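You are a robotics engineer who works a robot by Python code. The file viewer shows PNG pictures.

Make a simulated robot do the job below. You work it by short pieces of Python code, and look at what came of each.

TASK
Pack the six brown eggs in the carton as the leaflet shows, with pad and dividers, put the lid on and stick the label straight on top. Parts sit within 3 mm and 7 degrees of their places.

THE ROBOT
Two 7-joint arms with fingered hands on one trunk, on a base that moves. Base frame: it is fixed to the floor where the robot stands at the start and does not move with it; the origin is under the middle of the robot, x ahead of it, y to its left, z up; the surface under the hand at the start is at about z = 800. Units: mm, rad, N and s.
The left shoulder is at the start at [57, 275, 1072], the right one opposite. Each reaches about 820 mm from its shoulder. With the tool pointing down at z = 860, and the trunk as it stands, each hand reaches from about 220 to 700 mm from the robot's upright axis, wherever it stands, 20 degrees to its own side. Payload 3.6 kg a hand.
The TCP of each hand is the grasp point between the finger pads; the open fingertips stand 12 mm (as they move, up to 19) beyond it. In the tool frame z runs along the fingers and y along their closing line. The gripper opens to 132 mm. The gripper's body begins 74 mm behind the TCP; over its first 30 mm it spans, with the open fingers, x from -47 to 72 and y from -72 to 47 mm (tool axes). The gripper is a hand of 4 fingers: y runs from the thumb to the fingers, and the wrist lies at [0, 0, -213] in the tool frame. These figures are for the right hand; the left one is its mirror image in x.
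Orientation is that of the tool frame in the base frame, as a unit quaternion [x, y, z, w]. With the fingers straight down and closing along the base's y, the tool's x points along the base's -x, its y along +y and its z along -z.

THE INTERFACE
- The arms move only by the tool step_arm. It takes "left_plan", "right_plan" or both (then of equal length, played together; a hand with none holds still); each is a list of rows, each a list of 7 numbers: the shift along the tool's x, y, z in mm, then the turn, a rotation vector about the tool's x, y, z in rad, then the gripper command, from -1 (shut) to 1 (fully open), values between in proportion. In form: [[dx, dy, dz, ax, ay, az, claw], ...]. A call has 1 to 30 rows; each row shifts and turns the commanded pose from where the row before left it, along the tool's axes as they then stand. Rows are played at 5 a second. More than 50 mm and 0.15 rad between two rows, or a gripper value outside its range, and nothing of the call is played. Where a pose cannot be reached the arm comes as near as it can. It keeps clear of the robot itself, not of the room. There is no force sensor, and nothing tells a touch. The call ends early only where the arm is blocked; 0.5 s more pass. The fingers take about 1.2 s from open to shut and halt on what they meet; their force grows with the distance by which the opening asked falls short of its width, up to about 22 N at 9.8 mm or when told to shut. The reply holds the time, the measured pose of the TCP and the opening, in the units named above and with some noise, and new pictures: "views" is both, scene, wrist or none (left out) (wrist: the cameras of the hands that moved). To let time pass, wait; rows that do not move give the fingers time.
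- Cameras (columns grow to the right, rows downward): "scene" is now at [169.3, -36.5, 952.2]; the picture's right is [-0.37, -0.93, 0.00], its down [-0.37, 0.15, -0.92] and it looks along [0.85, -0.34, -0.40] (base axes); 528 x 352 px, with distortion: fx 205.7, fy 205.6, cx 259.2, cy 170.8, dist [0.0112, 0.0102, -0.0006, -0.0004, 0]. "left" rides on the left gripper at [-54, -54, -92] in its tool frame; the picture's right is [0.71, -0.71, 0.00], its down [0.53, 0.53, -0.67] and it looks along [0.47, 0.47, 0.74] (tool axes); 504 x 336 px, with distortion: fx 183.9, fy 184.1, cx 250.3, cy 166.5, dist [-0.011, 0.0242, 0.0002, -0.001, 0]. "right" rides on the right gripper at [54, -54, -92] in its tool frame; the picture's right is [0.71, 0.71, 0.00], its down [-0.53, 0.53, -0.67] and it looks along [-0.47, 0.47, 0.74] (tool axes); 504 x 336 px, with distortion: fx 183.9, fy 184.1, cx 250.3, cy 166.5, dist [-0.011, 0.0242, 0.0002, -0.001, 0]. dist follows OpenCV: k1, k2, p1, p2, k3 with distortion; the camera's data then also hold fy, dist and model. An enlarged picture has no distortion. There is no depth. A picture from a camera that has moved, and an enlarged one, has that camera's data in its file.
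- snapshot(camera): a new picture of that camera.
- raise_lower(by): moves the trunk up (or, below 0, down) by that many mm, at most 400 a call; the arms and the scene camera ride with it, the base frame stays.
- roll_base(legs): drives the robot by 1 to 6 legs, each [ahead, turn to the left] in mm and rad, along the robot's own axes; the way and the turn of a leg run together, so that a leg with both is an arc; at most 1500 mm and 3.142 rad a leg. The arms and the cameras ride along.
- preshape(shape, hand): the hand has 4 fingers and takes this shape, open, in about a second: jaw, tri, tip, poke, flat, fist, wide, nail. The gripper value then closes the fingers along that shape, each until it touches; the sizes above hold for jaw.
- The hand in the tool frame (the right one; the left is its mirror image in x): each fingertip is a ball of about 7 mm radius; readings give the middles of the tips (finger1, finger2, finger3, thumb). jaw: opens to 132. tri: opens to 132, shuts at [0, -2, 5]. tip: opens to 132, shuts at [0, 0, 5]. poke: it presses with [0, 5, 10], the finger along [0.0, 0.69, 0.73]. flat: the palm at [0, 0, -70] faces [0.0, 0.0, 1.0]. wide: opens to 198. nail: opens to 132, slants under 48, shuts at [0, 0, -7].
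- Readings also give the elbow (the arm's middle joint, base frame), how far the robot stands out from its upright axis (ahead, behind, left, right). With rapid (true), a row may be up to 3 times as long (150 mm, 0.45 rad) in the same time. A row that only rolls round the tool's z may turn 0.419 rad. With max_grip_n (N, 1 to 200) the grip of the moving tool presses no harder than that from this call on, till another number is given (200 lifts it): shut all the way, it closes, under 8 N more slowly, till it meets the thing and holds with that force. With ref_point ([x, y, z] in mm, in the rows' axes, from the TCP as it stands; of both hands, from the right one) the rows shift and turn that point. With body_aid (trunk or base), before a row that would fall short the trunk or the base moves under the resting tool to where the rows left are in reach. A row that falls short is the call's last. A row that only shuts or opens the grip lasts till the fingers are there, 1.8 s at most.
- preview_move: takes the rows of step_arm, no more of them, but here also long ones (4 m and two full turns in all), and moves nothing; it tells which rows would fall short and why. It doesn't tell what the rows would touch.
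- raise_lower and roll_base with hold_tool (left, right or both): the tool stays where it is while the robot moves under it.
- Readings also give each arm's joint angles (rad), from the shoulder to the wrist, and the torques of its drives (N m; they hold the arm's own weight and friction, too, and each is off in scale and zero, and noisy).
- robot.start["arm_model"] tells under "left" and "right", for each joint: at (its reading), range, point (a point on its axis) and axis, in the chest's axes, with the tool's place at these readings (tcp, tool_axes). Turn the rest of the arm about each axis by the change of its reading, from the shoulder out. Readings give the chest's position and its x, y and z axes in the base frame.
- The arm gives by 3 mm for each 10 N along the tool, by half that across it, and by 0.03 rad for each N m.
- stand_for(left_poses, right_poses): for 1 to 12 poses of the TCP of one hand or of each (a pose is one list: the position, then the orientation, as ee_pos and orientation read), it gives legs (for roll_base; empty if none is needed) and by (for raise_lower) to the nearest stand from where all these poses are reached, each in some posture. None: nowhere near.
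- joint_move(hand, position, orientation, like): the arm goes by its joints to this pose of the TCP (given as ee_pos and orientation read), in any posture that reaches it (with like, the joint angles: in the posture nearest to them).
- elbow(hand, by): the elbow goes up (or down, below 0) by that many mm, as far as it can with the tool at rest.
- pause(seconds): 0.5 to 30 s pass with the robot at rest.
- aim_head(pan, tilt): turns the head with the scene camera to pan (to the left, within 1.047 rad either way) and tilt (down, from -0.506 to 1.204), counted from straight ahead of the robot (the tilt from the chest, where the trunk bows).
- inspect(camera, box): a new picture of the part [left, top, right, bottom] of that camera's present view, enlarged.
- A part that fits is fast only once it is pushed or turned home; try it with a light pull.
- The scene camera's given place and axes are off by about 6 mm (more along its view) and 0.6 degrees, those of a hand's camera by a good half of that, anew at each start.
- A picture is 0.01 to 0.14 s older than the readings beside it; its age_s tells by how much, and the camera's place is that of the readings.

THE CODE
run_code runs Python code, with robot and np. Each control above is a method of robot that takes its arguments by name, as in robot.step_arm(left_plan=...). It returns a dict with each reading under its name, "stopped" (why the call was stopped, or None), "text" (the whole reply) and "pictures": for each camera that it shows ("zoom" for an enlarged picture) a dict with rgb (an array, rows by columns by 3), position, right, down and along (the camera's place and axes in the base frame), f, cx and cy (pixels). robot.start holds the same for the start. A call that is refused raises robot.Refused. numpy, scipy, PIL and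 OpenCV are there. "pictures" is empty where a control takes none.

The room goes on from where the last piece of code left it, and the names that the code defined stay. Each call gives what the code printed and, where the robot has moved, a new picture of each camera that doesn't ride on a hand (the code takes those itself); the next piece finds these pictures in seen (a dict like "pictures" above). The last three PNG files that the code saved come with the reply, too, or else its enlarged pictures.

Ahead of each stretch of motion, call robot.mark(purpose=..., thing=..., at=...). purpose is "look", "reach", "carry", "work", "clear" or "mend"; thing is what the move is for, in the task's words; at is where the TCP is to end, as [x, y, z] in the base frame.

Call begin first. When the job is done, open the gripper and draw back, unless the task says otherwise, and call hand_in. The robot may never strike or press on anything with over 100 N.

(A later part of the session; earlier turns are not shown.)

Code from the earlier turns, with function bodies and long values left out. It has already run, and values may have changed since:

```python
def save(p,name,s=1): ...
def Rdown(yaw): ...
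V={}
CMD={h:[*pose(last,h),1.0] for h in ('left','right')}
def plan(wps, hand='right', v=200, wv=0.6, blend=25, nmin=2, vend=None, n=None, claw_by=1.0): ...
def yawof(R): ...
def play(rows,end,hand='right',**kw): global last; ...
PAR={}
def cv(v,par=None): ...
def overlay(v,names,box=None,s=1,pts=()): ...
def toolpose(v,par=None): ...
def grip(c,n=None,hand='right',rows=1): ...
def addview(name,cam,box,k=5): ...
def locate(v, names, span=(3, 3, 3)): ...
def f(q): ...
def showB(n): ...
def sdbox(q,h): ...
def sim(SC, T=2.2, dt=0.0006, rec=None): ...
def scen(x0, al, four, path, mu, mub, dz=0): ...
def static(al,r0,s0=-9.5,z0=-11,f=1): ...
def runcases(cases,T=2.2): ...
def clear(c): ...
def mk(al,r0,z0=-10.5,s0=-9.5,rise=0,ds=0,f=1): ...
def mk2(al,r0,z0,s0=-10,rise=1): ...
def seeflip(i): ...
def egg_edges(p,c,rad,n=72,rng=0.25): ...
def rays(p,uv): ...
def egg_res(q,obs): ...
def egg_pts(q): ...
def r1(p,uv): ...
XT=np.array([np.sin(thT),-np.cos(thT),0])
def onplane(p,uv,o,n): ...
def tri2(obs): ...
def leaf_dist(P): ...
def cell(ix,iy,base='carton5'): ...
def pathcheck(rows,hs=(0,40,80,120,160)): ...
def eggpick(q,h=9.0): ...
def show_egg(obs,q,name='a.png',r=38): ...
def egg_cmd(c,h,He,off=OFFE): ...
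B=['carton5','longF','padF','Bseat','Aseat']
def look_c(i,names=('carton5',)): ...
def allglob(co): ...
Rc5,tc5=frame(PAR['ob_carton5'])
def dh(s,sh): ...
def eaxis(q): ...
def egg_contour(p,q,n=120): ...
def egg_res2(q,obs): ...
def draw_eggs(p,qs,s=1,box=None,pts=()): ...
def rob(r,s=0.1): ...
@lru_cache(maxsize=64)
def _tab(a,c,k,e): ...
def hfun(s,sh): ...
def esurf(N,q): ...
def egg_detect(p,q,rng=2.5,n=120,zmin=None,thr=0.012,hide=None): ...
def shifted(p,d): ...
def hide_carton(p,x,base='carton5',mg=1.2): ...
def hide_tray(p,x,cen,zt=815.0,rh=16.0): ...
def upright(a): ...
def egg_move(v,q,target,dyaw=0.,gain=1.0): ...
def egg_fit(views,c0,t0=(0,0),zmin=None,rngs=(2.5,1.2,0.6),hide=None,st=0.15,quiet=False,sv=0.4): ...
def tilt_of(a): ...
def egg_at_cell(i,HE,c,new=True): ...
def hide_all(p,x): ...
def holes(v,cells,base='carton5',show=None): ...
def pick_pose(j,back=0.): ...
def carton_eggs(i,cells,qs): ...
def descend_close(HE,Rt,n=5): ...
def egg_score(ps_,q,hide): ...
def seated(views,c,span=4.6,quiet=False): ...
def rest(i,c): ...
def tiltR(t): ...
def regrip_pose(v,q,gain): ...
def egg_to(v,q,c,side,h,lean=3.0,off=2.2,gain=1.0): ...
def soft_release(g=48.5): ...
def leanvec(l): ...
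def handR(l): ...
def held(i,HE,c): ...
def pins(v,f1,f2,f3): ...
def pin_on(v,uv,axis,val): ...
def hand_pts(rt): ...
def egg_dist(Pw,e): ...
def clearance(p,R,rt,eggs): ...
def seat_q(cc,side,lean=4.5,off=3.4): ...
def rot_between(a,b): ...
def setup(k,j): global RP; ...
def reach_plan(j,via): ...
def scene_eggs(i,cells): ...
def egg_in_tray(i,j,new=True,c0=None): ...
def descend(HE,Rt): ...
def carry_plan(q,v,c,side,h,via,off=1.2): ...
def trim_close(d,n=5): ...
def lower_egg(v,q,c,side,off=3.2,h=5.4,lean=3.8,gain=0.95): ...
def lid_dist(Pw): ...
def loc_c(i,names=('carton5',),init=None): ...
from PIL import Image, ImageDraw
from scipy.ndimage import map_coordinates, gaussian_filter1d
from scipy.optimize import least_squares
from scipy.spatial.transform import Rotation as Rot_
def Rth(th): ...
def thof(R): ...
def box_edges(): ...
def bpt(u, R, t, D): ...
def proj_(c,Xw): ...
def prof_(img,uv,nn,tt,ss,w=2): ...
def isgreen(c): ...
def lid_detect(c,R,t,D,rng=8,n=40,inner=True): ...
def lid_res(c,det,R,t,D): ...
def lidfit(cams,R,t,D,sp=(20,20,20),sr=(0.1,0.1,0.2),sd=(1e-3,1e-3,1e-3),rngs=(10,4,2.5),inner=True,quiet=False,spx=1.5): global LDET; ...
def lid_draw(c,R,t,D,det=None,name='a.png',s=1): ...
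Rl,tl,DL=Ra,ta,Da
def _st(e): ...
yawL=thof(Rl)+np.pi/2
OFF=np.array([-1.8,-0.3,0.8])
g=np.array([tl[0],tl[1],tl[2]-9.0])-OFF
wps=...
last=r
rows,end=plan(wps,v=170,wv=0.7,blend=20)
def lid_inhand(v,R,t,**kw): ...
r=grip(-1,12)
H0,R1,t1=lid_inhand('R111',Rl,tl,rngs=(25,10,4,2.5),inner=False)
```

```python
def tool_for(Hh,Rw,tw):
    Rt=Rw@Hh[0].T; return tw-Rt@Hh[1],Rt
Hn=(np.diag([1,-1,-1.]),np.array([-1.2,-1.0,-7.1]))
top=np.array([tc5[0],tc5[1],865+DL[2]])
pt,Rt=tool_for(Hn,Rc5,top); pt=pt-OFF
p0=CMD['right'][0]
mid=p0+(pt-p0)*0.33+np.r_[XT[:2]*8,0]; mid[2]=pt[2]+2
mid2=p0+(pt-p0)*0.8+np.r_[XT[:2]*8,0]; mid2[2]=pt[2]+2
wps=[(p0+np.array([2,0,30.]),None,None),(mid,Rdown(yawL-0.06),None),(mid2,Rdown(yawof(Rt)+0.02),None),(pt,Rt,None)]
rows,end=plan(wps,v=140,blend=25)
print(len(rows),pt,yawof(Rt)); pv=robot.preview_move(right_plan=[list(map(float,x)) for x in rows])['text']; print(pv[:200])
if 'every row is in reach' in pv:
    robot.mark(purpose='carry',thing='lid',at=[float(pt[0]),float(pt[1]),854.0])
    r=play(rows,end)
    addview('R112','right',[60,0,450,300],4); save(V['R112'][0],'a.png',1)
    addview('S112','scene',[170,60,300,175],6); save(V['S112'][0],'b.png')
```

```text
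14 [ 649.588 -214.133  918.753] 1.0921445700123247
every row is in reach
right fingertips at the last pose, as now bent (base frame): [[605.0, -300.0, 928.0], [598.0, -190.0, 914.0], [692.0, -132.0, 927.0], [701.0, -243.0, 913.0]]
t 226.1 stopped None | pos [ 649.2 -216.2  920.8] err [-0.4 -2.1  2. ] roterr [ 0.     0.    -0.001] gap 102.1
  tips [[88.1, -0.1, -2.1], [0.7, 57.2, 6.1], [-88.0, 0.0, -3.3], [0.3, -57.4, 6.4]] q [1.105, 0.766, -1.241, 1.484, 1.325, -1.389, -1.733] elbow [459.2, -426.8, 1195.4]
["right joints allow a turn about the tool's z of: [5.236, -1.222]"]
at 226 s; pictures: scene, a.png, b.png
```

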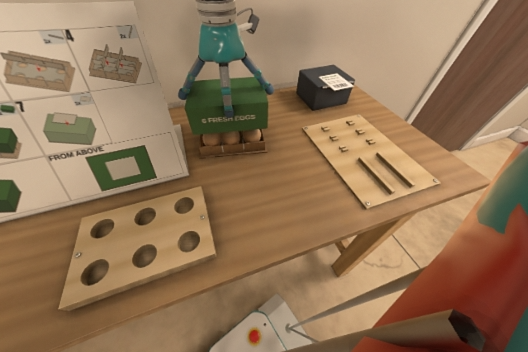

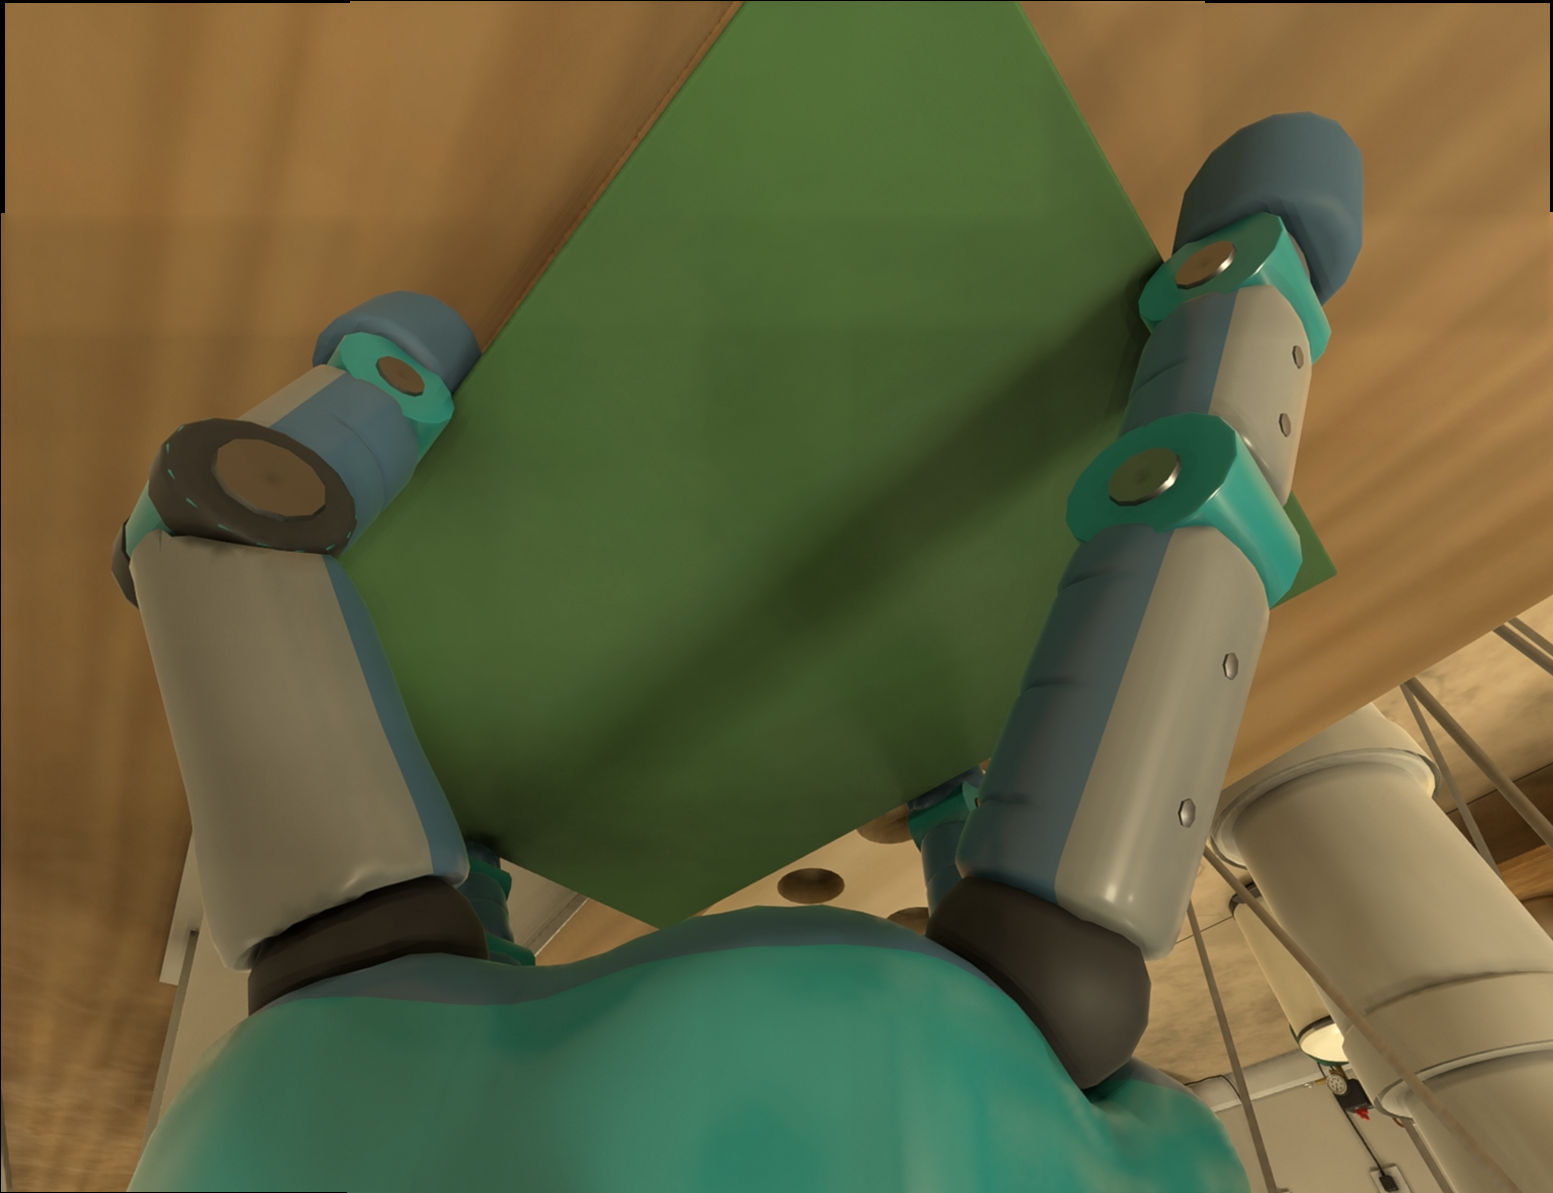

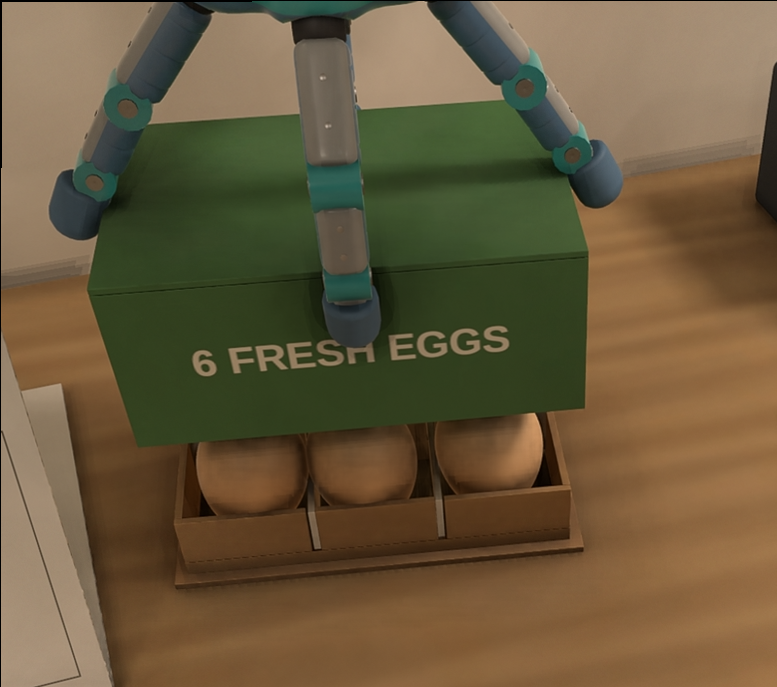

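```python
def lid_vs_carton(i,Rg,tg,draw=True,loc=True):
    v='S%d'%i
    if loc: locate(v,['carton5'])
    c=cv(v)
    R1,t1,_=lidfit([c],Rg,tg,DL,sp=(5,5,5),sr=(.03,.03,.05),rngs=(12,5,2.5),quiet=False)
    d=Rc5.T@(t1-tc5); rv=Rot_.from_matrix(Rc5.T@R1).as_rotvec()
    bot=Rc5.T@(t1-R1[:,2]*DL[2]-tc5)
    print(' scene: top',np.round(d,2),'bottom',np.round(bot,2),'rot',np.round(rv,4))
    if draw:
        a=overlay(v,['carton5']); c2=dict(c); c2['rgb']=a if a.shape==c['rgb'].shape else c['rgb']; lid_draw(c2,R1,t1,DL,LDET[0],'b.png',1.5)
    return R1,t1
def flange_gap(i,R1,t1):
    # hand view: pin the camera to the lid, then find the flange's far edge
    c=cv('R%d'%i); Rr,tr,_=lidfit([c],R1,t1,DL,sp=(6,6,4),sr=(.03,.03,.05),rngs=(25,10,4,2.5),inner=False,quiet=True)
    M=R1@Rr.T; c2=dict(c); c2['position']=t1+M@(c['position']-tr)
    for k in('right','down','along'): c2[k]=M@c[k]
    print(' cam in lid frame',np.round(Rr.T@(c['position']-tr),2))
    img=c['rgb'].astype(float); zf=800.2; ys=np.arange(49,62,0.05); out=[]
    for xx in (20,30,40,50):
        pr=0
        for dx in np.arange(-4,4.1,0.5):
            Pw=tc5[None]+np.c_[np.full_like(ys,xx+dx),ys,np.full_like(ys,zf-tc5[2])]@Rc5.T
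            uv,_=proj_(c2,Pw); pr=pr+np.stack([map_coordinates(img[...,ch],[uv[:,1],uv[:,0]],order=1,mode='nearest') for ch in range(3)],1)
        pr/=17; g=-gaussian_filter1d(pr[:,0],3,order=1); k=np.argmax(g); out.append(round(float(ys[k]),2))
    print(' flange far edge seen at Y',out,'(true 54.98)')
    return c2
Rg=Rc5.copy(); tg=top.copy()
R1,t1=lid_vs_carton(112,Rg,tg)
c2=flange_gap(112,R1,t1)
addview('R112z','right',[160,0,270,100],6); save(V['R112z'][0],'a.png',2)
```

```text
lid [ 649.59 -213.68  927.68] th -0.4828 up [0.002 0.01 ] D [155.62 107.23  61.65] sd [0.13 0.21 0.14] n [210] med [0.07]
 scene: top [ -0.3    0.26 101.27] bottom [ 0.29  0.44 39.62] rot [ 0.003 -0.009 -0.004]
 cam in lid frame [61.75 53.73 89.68]
 flange far edge seen at Y [55.3, 55.35, 55.35, 55.45] (true 54.98)
at 226 s; pictures: b.png, a.png
```

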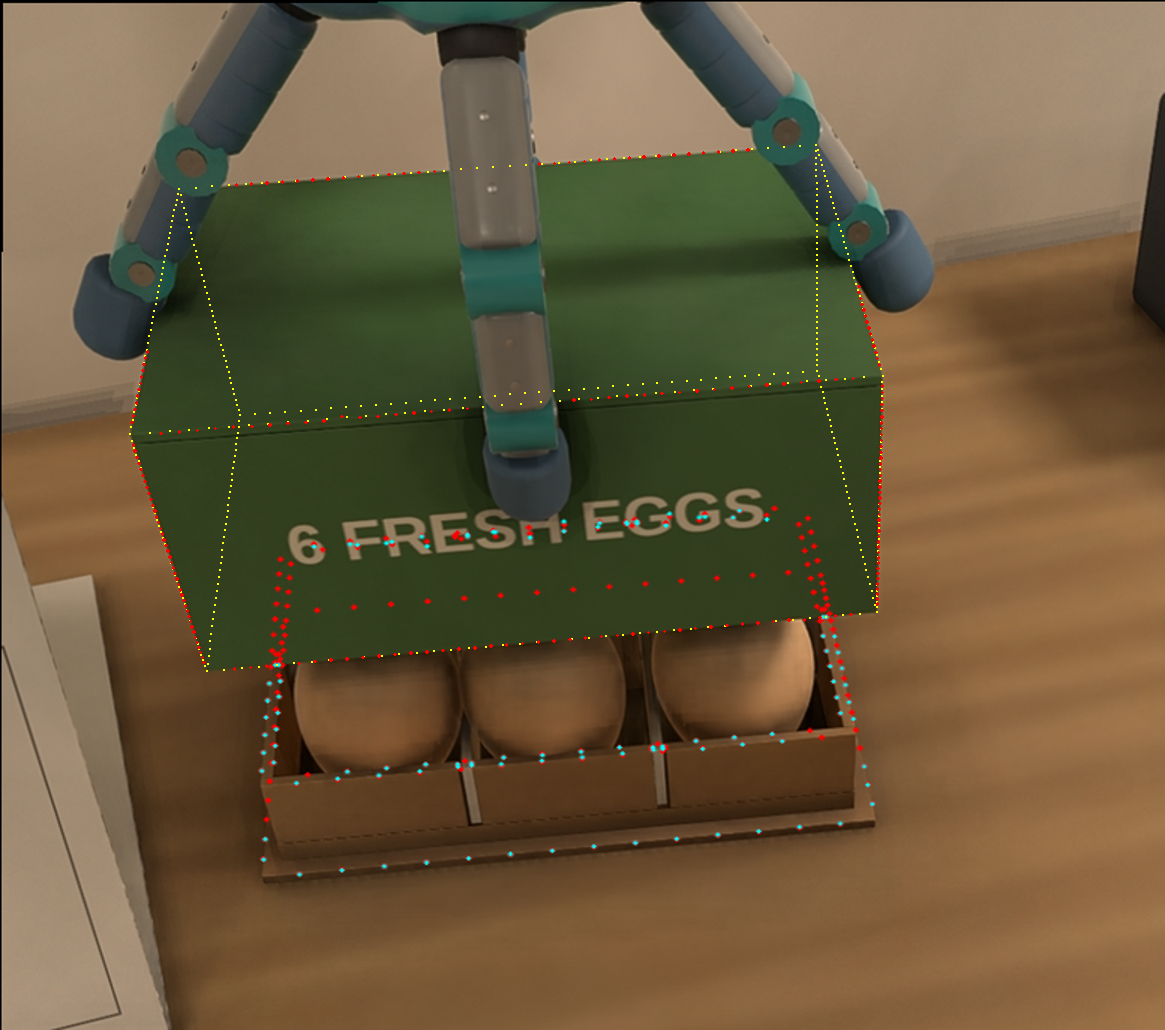

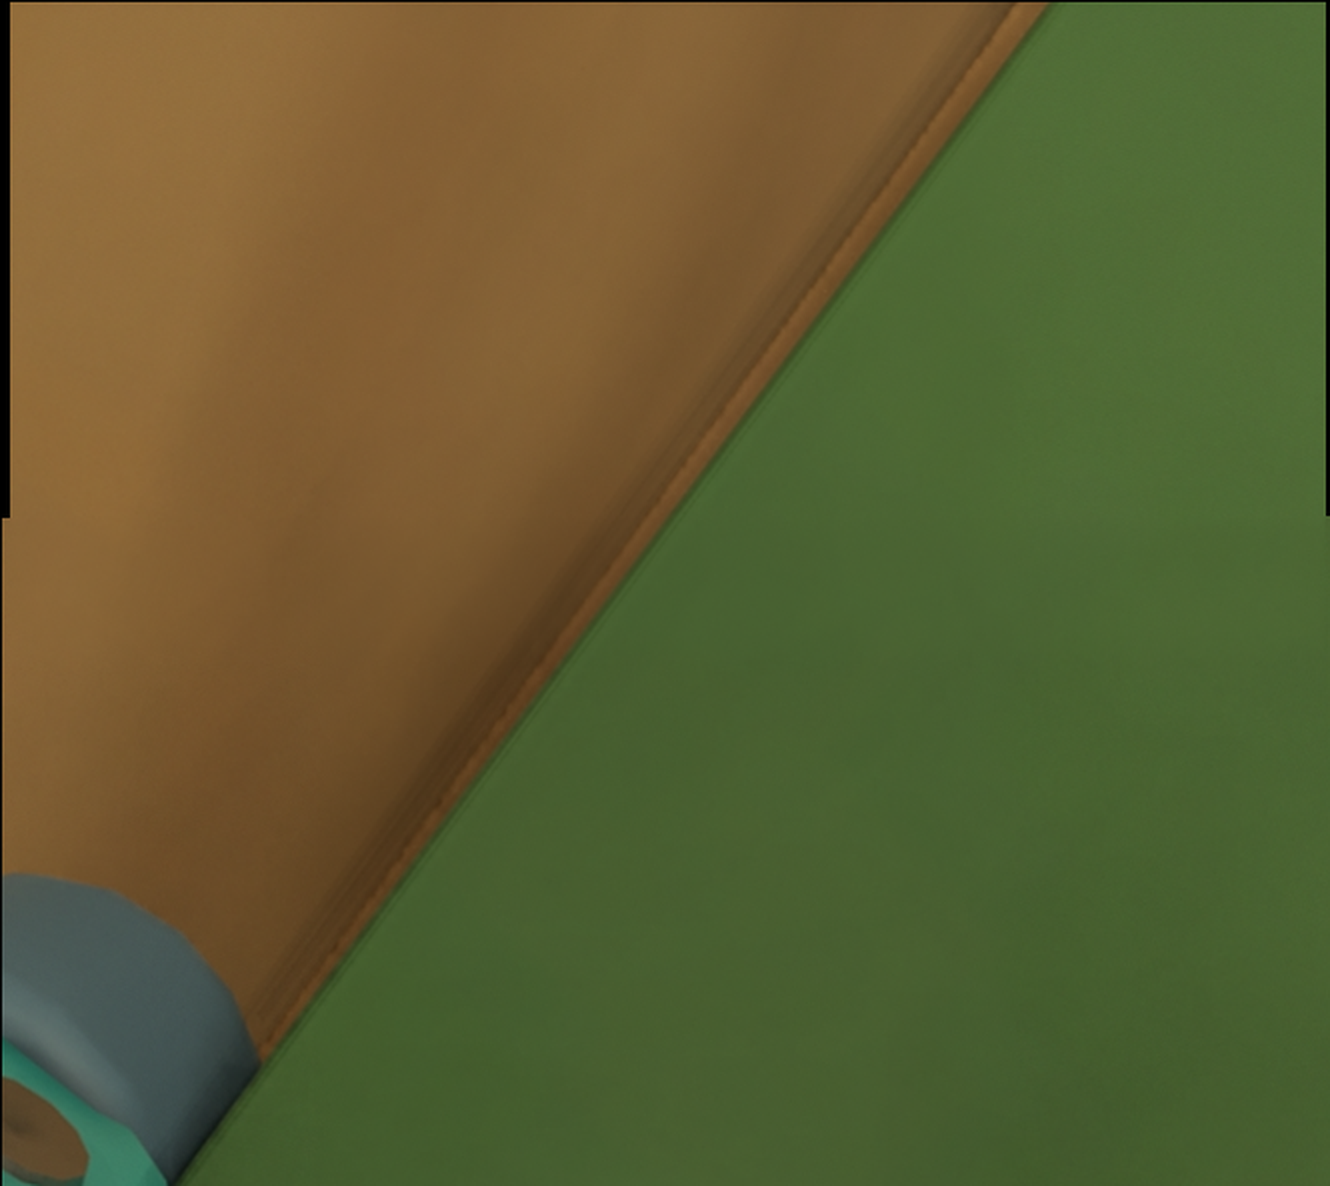

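```python
def lid_move(R1,t1,bot_target,gain=1.0,ybias=0.0):
    # new commanded tool pose that takes the lid's bottom centre to bot_target (carton frame) and squares it
    p0,R0,_=CMD['right']; b=t1-R1[:,2]*DL[2]+Rc5[:,1]*ybias
    M=Rot_.from_rotvec(gain*Rot_.from_matrix(Rc5@R1.T).as_rotvec()).as_matrix()
    bt=tc5+Rc5@np.array(bot_target)
    return bt+M@(p0-b), M@R0
pn,Rn=lid_move(R1,t1,[0,0,3.0],ybias=-0.3)
rows,end=plan([(pn,Rn,None)],v=60); print(np.round(rows,3))
r=play(rows,end)
addview('R113','right',[60,0,450,300],4)
addview('S113','scene',[170,70,300,180],6)
R1,t1=lid_vs_carton(113,Rc5,np.array([tc5[0],tc5[1],tc5[2]+3+DL[2]])); c2=flange_gap(113,R1,t1)
```

```text
[[ 0.034 -0.003  5.94  -0.    -0.002 -0.001 -1.   ]
 [ 0.066 -0.009  9.117 -0.001 -0.002 -0.001 -1.   ]
 [ 0.088 -0.016  9.117 -0.001 -0.002 -0.001 -1.   ]
 [ 0.104 -0.021  8.677 -0.001 -0.002 -0.001 -1.   ]
 [ 0.054 -0.012  3.768 -0.    -0.001 -0.    -1.   ]]
t 227.5 stopped None | pos [ 648.9 -215.7  884.3] err [-0.6 -1.4  2.2] roterr [-0.002  0.004 -0.002] gap 102.1
  tips [[88.1, -0.1, -2.1], [0.7, 57.2, 6.1], [-88.0, 0.0, -3.3], [0.3, -57.4, 6.4]] q [1.054, 0.724, -1.264, 1.419, 1.283, -1.325, -1.763] elbow [452.6, -417.0, 1174.8]
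["right joints allow a turn about the tool's z of: [5.585, -1.222]"]
lid [ 650.03 -215.04  891.94] th -0.4814 up [-0.001  0.005] D [155.62 107.23  61.65] sd [0.12 0.22 0.17] n [213] med [0.07]
 scene: top [ 0.71  1.27 65.52] bottom [0.98 1.45 3.87] rot [ 0.003 -0.004 -0.003]
 cam in lid frame [61.75 53.73 89.68]
 flange far edge seen at Y [56.9, 56.95, 56.9, 56.95] (true 54.98)
at 228 s; pictures: scene, b.png
```

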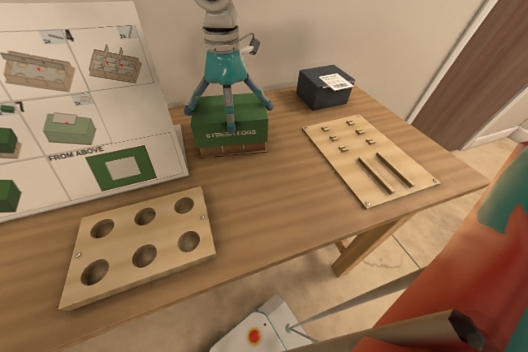

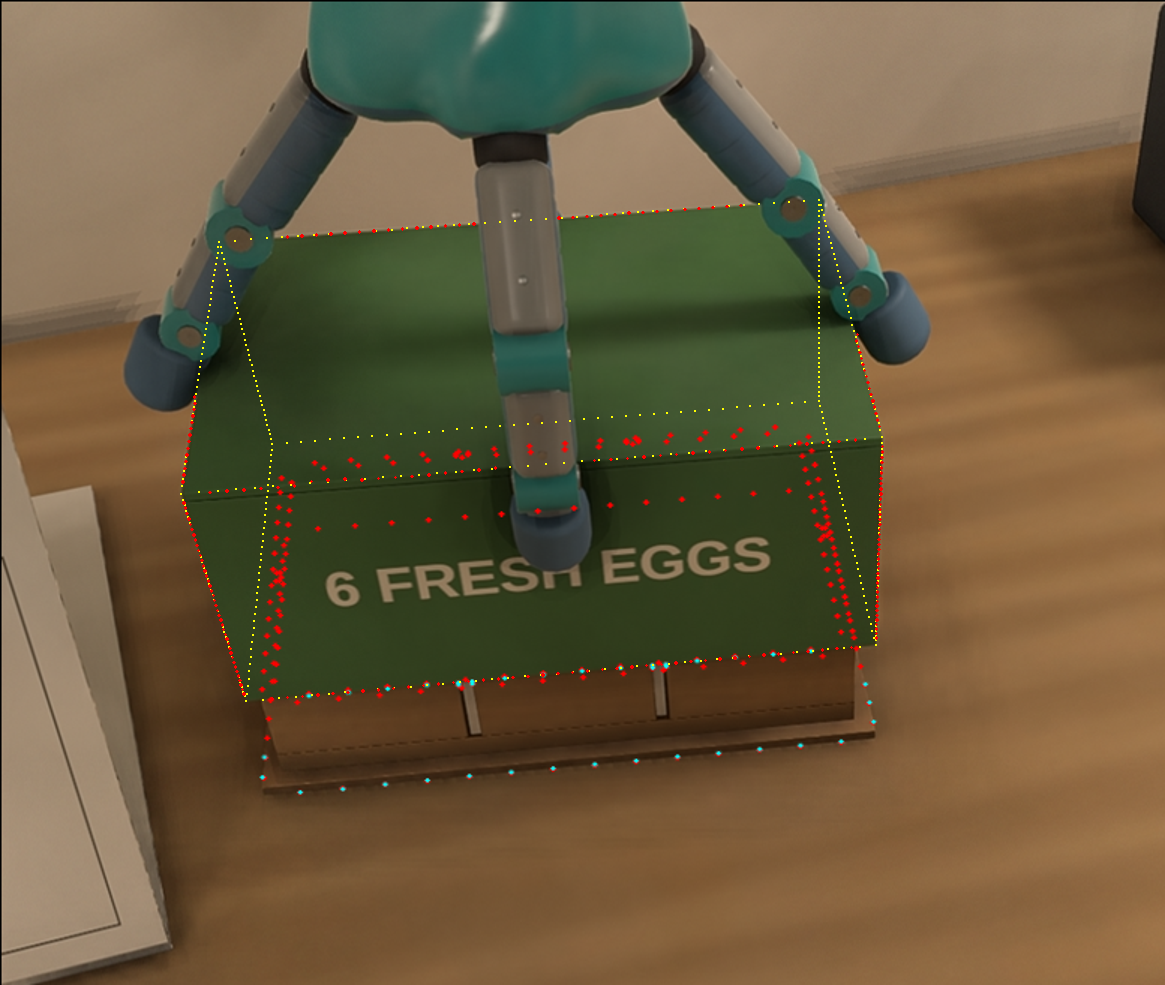

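```python
import cv2
def rect_(c,o,ex,ey,us,vs):
    U,W_=np.meshgrid(us,vs); Pw=o[None]+U.reshape(-1,1)*ex[None]+W_.reshape(-1,1)*ey[None]
    uv,_=proj_(c,Pw); img=c['rgb'].astype(float)
    return np.stack([map_coordinates(img[...,ch],[uv[:,1],uv[:,0]],order=1,mode='nearest') for ch in range(3)],1).reshape(len(vs),len(us),3)
def reg_carton(c,cref,ztop=-8):
    # shift/turn of the picture so that the carton's near wall and flange match the reference picture
    c=dict(c); o=tc5+Rc5@np.array([0,-50.15,0]); us=np.arange(-86,86,0.25); vs=np.arange(ztop,-39,-0.25)
    a=rect_(cref,o,Rc5[:,0],Rc5[:,2],us,vs).mean(2)
    def hp(x): x=np.log(x+5).astype(np.float32); return cv2.GaussianBlur(x,(0,0),1.0)-cv2.GaussianBlur(x,(0,0),6)
    A=hp(a); base={k:c[k].copy() for k in('right','down','along')}
    def mk(x):
        M=Rot_.from_rotvec(x[0]*base['right']+x[1]*base['down']+x[2]*base['along']).as_matrix(); d=dict(c)
        for k in base: d[k]=M@base[k]
        return d
    f=lambda x:(hp(rect_(mk(x*1e-3),o,Rc5[:,0],Rc5[:,2],us,vs).mean(2))-A)[8:-8].ravel()
    best=min(((np.abs(f(np.array([i,j,0.]))).mean(),i,j) for i in np.arange(-4,4.1,1) for j in np.arange(-4,4.1,1)))
    s=least_squares(f,np.array([best[1],best[2],0.])+1e-2,diff_step=None,loss='soft_l1',f_scale=0.02,jac=lambda x:np.stack([(f(x+e)-f(x-e))/0.2 for e in np.eye(3)*0.1],1))
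    print(' reg mrad',np.round(s.x,2),'res %.4f of %.4f'%(np.abs(s.fun).mean(),np.abs(A).mean()))
    return mk(s.x*1e-3)
CREF=cv('S109')
def lid_vs2(i,Rg,tg,ztop=-8,draw=True):
    v='S%d'%i; c=dict(V[v][0]); 
    c=dict(cv(v)); 
    # the head stands still: start from the reference camera's place
    c['position']=CREF['position']; c=reg_carton(c,CREF,ztop)
    R1,t1,_=lidfit([c],Rg,tg,DL,sp=(5,5,5),sr=(.03,.03,.05),rngs=(12,5,2.5),quiet=True)
    d=Rc5.T@(t1-tc5); rv=Rot_.from_matrix(Rc5.T@R1).as_rotvec(); bot=Rc5.T@(t1-R1[:,2]*DL[2]-tc5)
    print(' scene: top',np.round(d,2),'bottom',np.round(bot,2),'rot',np.round(rv,4))
    if draw: lid_draw(c,R1,t1,DL,None,'b.png',1.5)
    return R1,t1,c
for k in('S109','S112','S113'): print(k,V[k][0]['position'],cv(k)['position'],PAR['pose_'+k])
lid_vs2(112,Rc5,top,draw=False)
R1,t1,cS=lid_vs2(113,R1,t1); c2=flange_gap(113,R1,t1)
```

```text
S109 [ 297.   -46.2 1136.1] [ 284.755  -41.767 1137.304] [-0.093  0.165 -0.066 -0.001 -0.001  0.001]
S112 [ 297.1  -46.3 1136. ] [ 284.815  -41.756 1137.091] [-0.166  0.308 -0.05  -0.001 -0.001  0.001]
S113 [ 297.1  -46.3 1136. ] [ 285.366  -42.006 1137.511] [-0.272 -0.441  0.005  0.002 -0.001  0.001]
 reg mrad [-0.47 -0.05  0.39] res 0.0134 of 0.0560
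 scene: top [ -0.23   0.13 101.31] bottom [ 0.33  0.29 39.66] rot [ 0.003 -0.009 -0.004]
 reg mrad [-3.09  0.32  0.73] res 0.0233 of 0.0560
 scene: top [ 0.92 -0.12 64.1 ] bottom [ 1.16 -0.12  2.45] rot [ 0.    -0.004 -0.004]
 cam in lid frame [61.75 53.73 89.68]
 flange far edge seen at Y [55.25, 55.25, 55.2, 55.25] (true 54.98)
at 228 s; pictures: b.png
```

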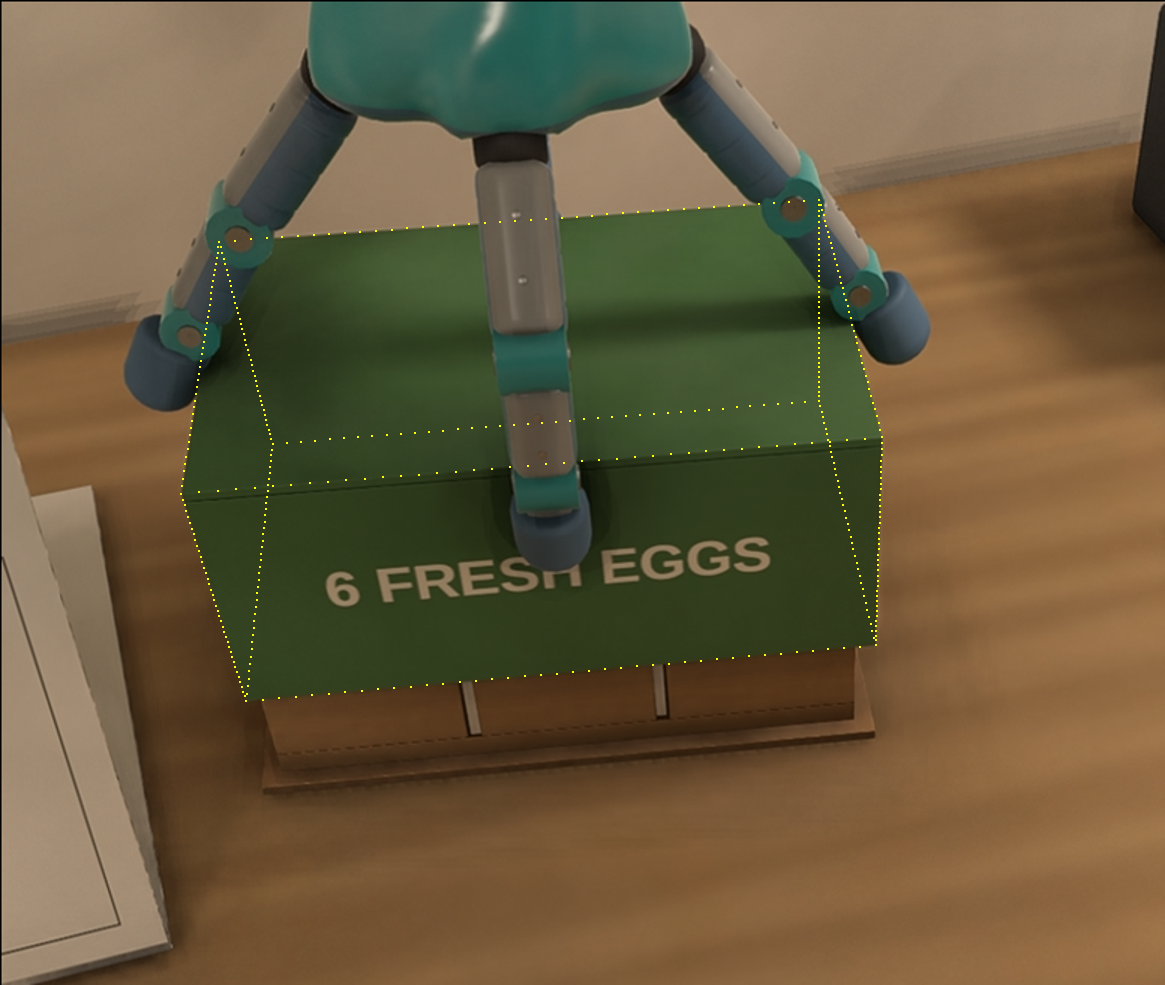

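```python
def wall_edges(c,zs=(-6,-20)):
    o=tc5+Rc5@np.array([0,-50.15,0]); us=np.arange(-86,86,0.05); a=rect_(c,o,Rc5[:,0],Rc5[:,2],us,np.arange(zs[0],zs[1],-0.5)).mean((0,2))
    g=np.abs(gaussian_filter1d(a,4,order=1)); out=[]
    for x0 in(-74.4,74.4):
        m=np.abs(us-x0)<2; out.append(round(float(us[m][np.argmax(g[m])]),2))
    return out
print(wall_edges(cS),wall_edges(CREF))
o=tc5+Rc5@np.array([0,-50.15,0]); a=rect_(cS,o,Rc5[:,0],Rc5[:,2],np.arange(-90,90,0.125),np.arange(20,-42,-0.125))
im=Image.fromarray(np.clip(a*1.6,0,255).astype(np.uint8)); d=ImageDraw.Draw(im)
for x0 in(-74.43,74.43): d.line([((x0+90)*8,200),((x0+90)*8,260)],fill=(0,255,255))
im.save('b.png')
```

```text
[-74.25, 74.25] [-74.3, 74.2]
at 228 s; pictures: b.png
```

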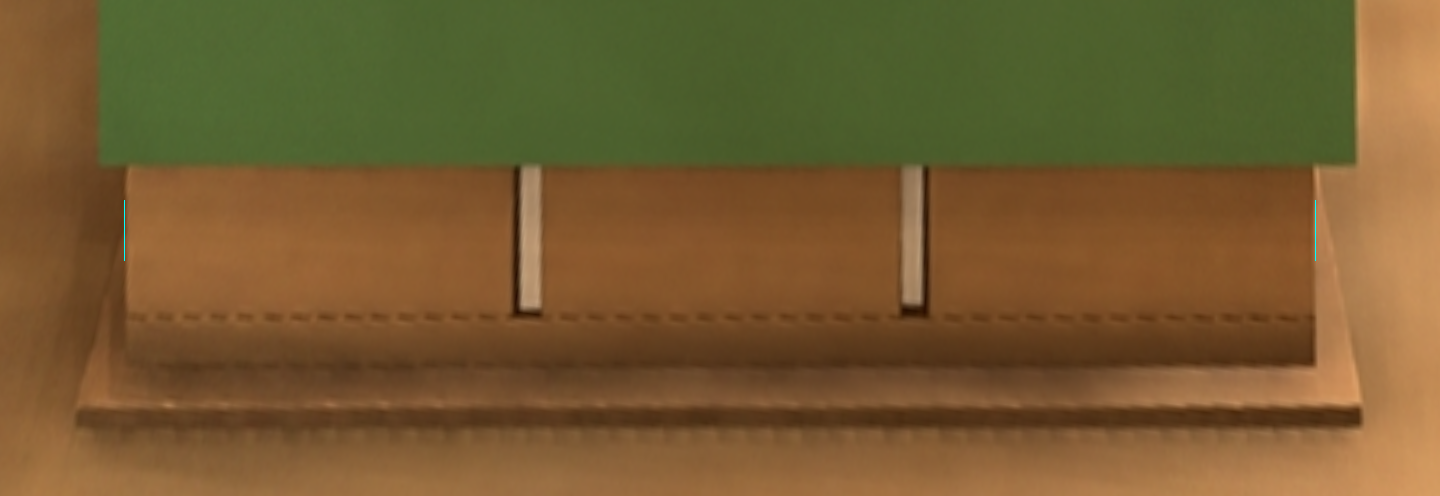

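```python
pa,Ra_=lid_move(R1,t1,[-0.1,0,1.8],ybias=-0.27,gain=0.7)
pb=pa+np.array([0,0,-6.0])
rows,end=plan([(pa,Ra_,None)],n=2); p_s=list(CMD['right'])
CMD['right']=[pa,Ra_,-1.0]; rows2,end=plan([(pb,Ra_,None)],n=3); CMD['right']=p_s
rows=np.vstack([rows,rows2]); print(np.round(rows,3))
r=play(rows,end)
addview('R114','right',[60,0,450,300],4)
addview('S114','scene',[170,70,300,180],6)
R1,t1,cS=lid_vs2(114,Rc5,np.array([tc5[0],tc5[1],tc5[2]-4+DL[2]]),ztop=-12); c2=flange_gap(114,R1,t1); print(r['right_joint torques'])
```

```text
[[-0.595 -0.212  0.35  -0.    -0.001 -0.001 -1.   ]
 [-0.515 -0.184  0.305 -0.    -0.001 -0.001 -1.   ]
 [ 0.024 -0.006  1.969 -0.    -0.    -0.    -1.   ]
 [ 0.03  -0.007  2.489  0.     0.     0.    -1.   ]
 [ 0.019 -0.005  1.541  0.     0.     0.    -1.   ]]
t 228.8 stopped None | pos [ 649.5 -214.1  879.6] err [-0.9 -0.6  4.1] roterr [-0.009 -0.002  0.002] gap 102.0
  tips [[88.1, -0.1, -2.1], [0.7, 57.2, 6.1], [-88.0, 0.0, -3.3], [-0.3, -58.8, 4.8]] q [1.052, 0.71, -1.267, 1.401, 1.274, -1.319, -1.773] elbow [455.0, -414.5, 1175.4]
["right joints allow a turn about the tool's z of: [5.585, -1.222]"]
 reg mrad [-1.98 -0.82  1.29] res 0.0297 of 0.0605
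 scene: top [-2.09 -0.24 59.84] bottom [-1.11  0.59 -1.8 ] rot [ 0.013 -0.016  0.005]
 cam in lid frame [62.93 54.45 88.11]
 flange far edge seen at Y [55.7, 55.7, 53.5, 55.7] (true 54.98)
[11.88, 3.31, 4.44, 1.68, 0.07, 0.12, -0.01]
at 229 s; pictures: scene, b.png
```

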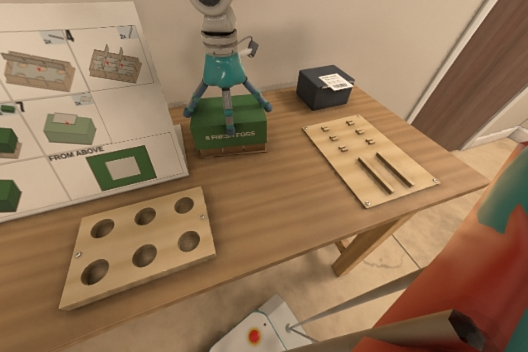

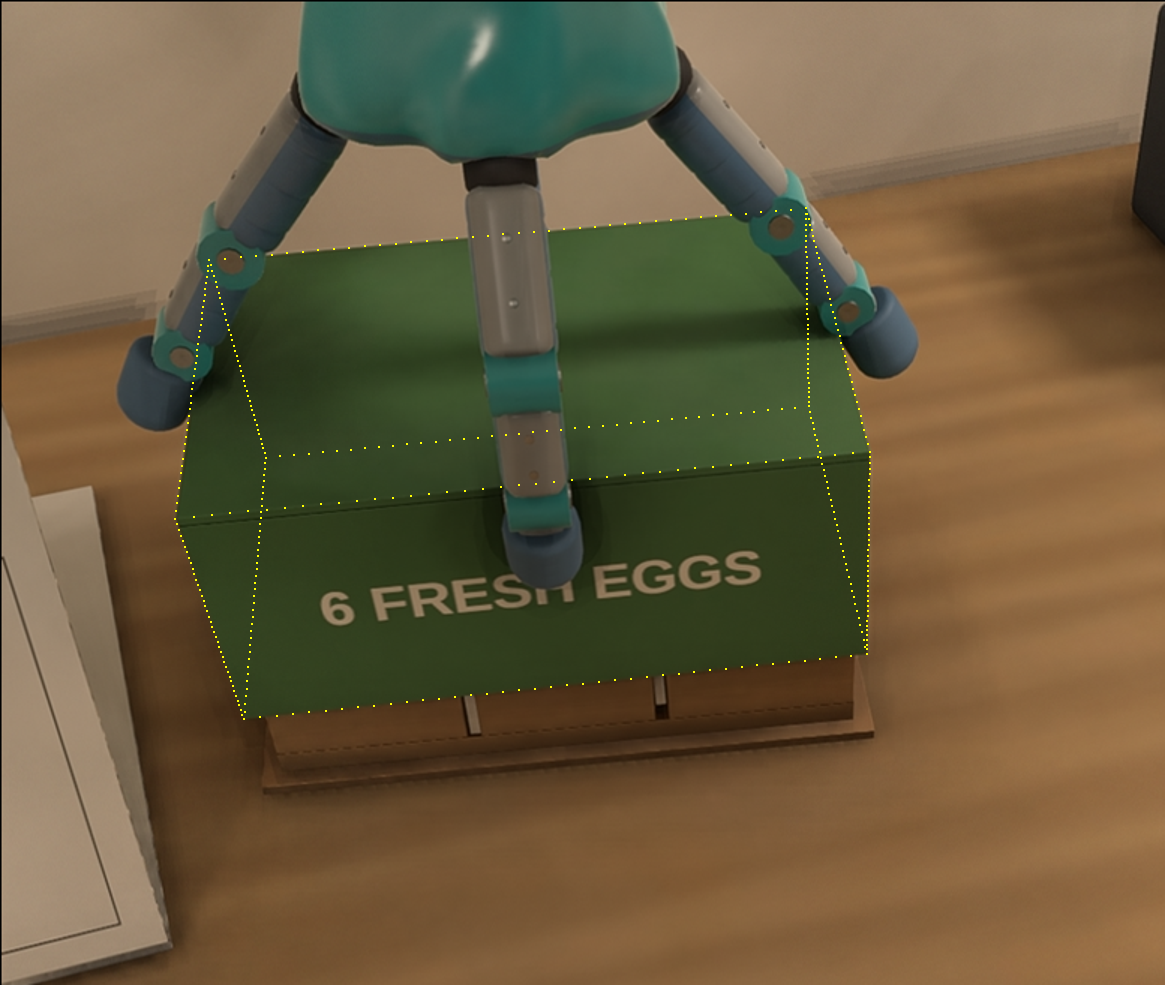

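```python
o=tc5+Rc5@np.array([0,-50.15,0]); a=rect_(cS,o,Rc5[:,0],Rc5[:,2],np.arange(-90,90,0.125),np.arange(20,-42,-0.125))
im=Image.fromarray(np.clip(a*1.6,0,255).astype(np.uint8)); im.save('b.png'); print(wall_edges(cS,(-9,-20)))
addview('R114z','right',[150,0,270,110],6); Image.fromarray(np.clip(V['R114z'][0]['rgb']*1.4,0,255).astype(np.uint8)).resize((1440,1320)).save('a.png')
for sx in(-1,1):
    for sy in(-1,1): print(sx,sy,np.round(Rc5.T@(bpt(np.array([sx,sy,-1.]),R1,t1,DL)[0]-tc5),2))
print(PAR['dim_long'],PAR['dim_short'],[ (n,np.round(Rc5.T@(PAR['ob_'+n][:3]-tc5),2)) for n in B])
```

```text
[-74.2, 74.05]
-1 -1 [-78.64 -53.38  -3.77]
-1 1 [-79.17  53.83  -2.33]
1 -1 [ 76.96 -52.64  -1.28]
1 1 [76.43 54.57  0.17]
[148.902   2.554  19.973   0.99 ] [100.323   2.539  20.041  -0.063] [('carton5', array([0., 0., 0.])), ('longF', array([-0.17, -0.16,  0.  ])), ('padF', array([ -0.12,  -0.44, -20.2 ])), ('Bseat', array([-24.2,  -0. ,   0. ])), ('Aseat', array([24.2,  0. ,  0. ]))]
at 229 s; pictures: b.png, a.png
```

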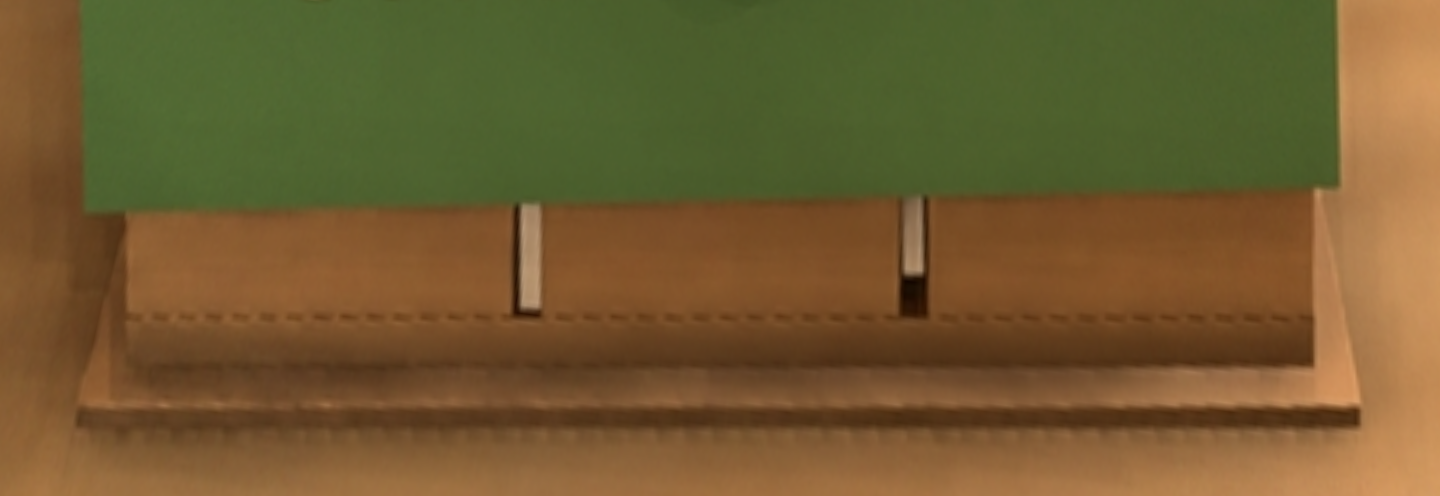

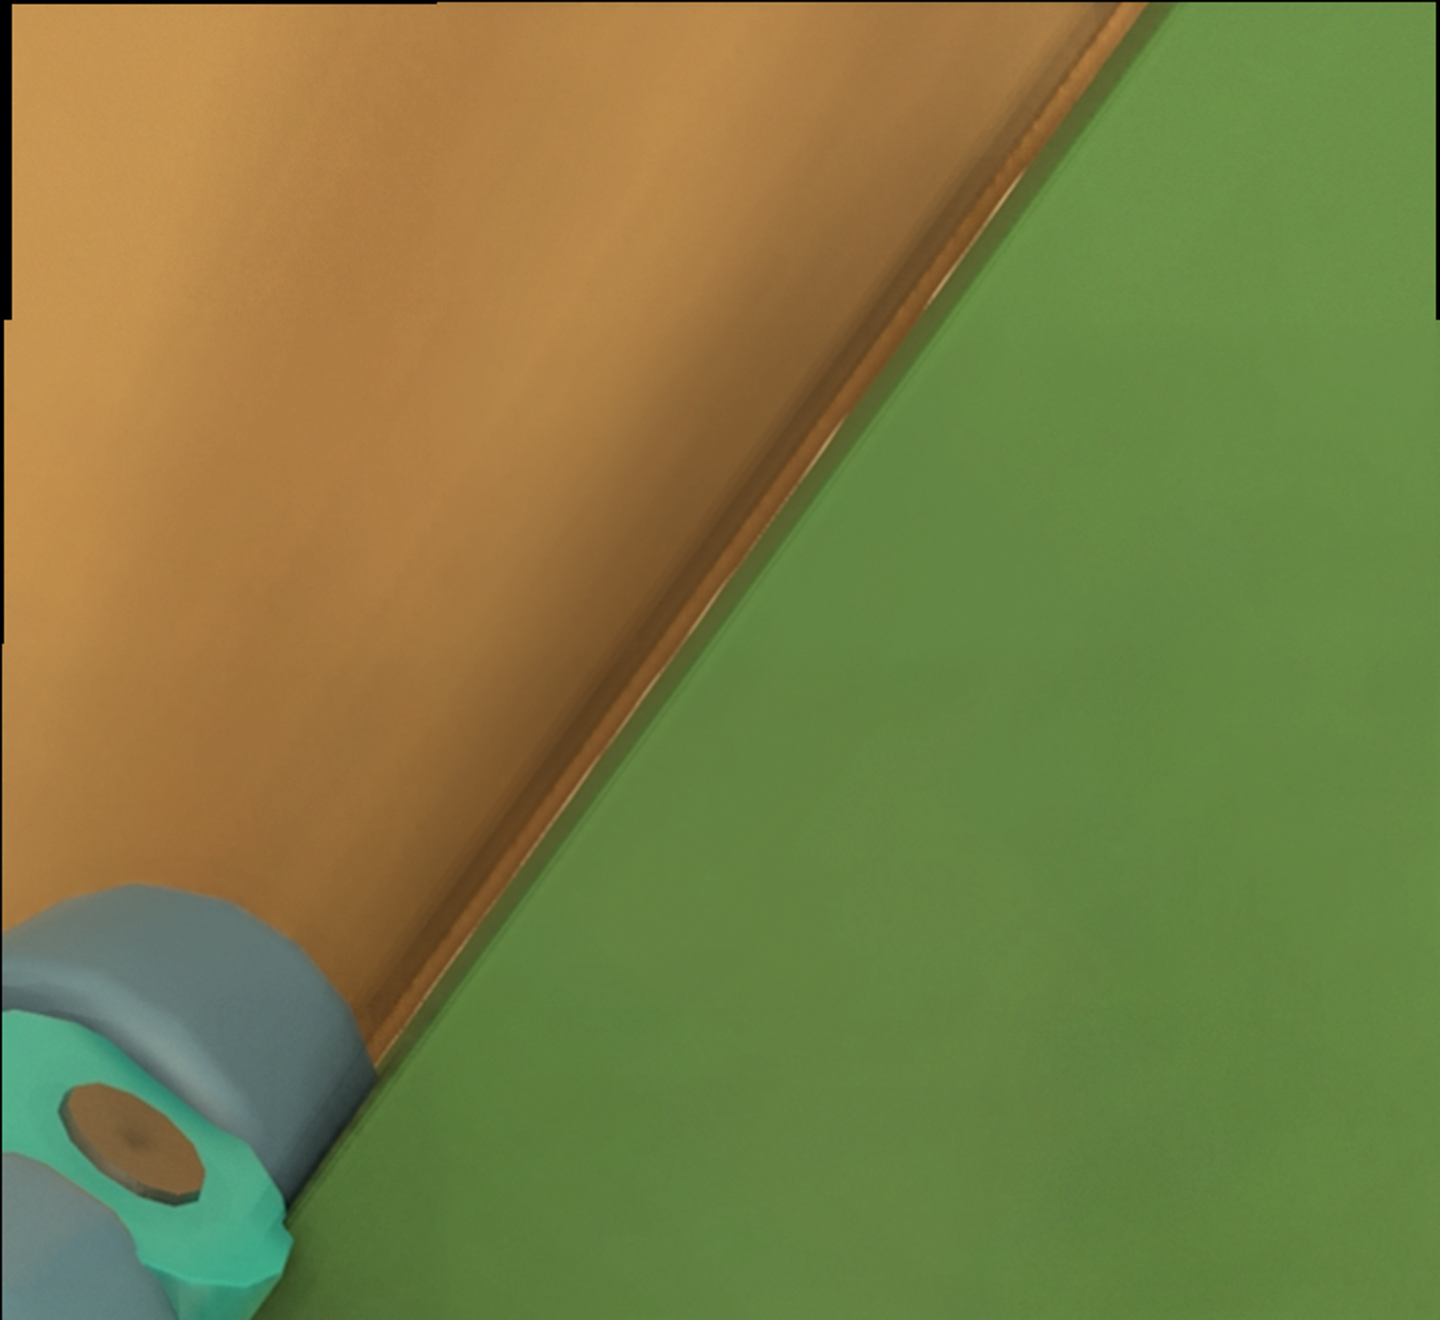

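```python
robot.mark(purpose='mend',thing='lid',at=[float(x) for x in CMD['right'][0]+np.array([0,-1,3])])
p0,R0,_=CMD['right']
pa=p0+Rc5@np.array([0.9,0.8,3.0]); Ra_=Rot_.from_rotvec([0,0,-0.004]).as_matrix()@R0
rows,end=plan([(pa,Ra_,None)],n=3); r=play(rows,end)
addview('R115','right',[60,0,450,300],4)
addview('S115','scene',[170,70,300,180],6)
def lidcheck(i,R1,t1,ztop=-12):
    R1,t1,cS=lid_vs2(i,R1,t1,ztop=ztop,draw=False); flange_gap(i,R1,t1)
    print(' corners NL FL NR FR',[np.round(Rc5.T@(bpt(np.array([sx,sy,-1.]),R1,t1,DL)[0]-tc5),1).tolist() for sx in(-1,1) for sy in(-1,1)])
    o=tc5+Rc5@np.array([0,-50.15,0]); a=rect_(cS,o,Rc5[:,0],Rc5[:,2],np.arange(-90,90,0.125),np.arange(20,-42,-0.125))
    Image.fromarray(np.clip(a*1.6,0,255).astype(np.uint8)).save('b.png'); print(' torques',last['right_joint torques'])
    return R1,t1,cS
R1,t1,cS=lidcheck(115,R1,t1)
```

```text
t 229.9 stopped None | pos [ 650.5 -215.5  879. ] err [-0.2 -0.8  0.5] roterr [ 0.002  0.002 -0.001] gap 102.4
  tips [[88.1, -0.1, -2.1], [0.7, 57.2, 6.1], [-88.0, 0.0, -3.3], [-0.3, -58.8, 4.8]] q [1.047, 0.719, -1.262, 1.405, 1.279, -1.312, -1.773] elbow [452.7, -418.1, 1172.4]
["right joints allow a turn about the tool's z of: [5.585, -1.222]"]
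 reg mrad [-1.39 -0.97  1.37] res 0.0261 of 0.0605
 scene: top [ 0.1   0.62 59.64] bottom [ 0.    0.63 -2.01] rot [ 0.     0.002 -0.003]
 cam in lid frame [61.91 53.71 89.53]
 flange far edge seen at Y [55.15, 55.15, 55.2, 55.15] (true 54.98)
 corners NL FL NR FR [[-78.0, -52.7, -1.9], [-77.6, 54.5, -1.9], [77.6, -53.2, -2.1], [78.0, 54.0, -2.1]]
 torques [13.41, 3.6, 6.23, 1.67, 0.12, -0.01, -0.08]
at 230 s; pictures: scene, b.png
```

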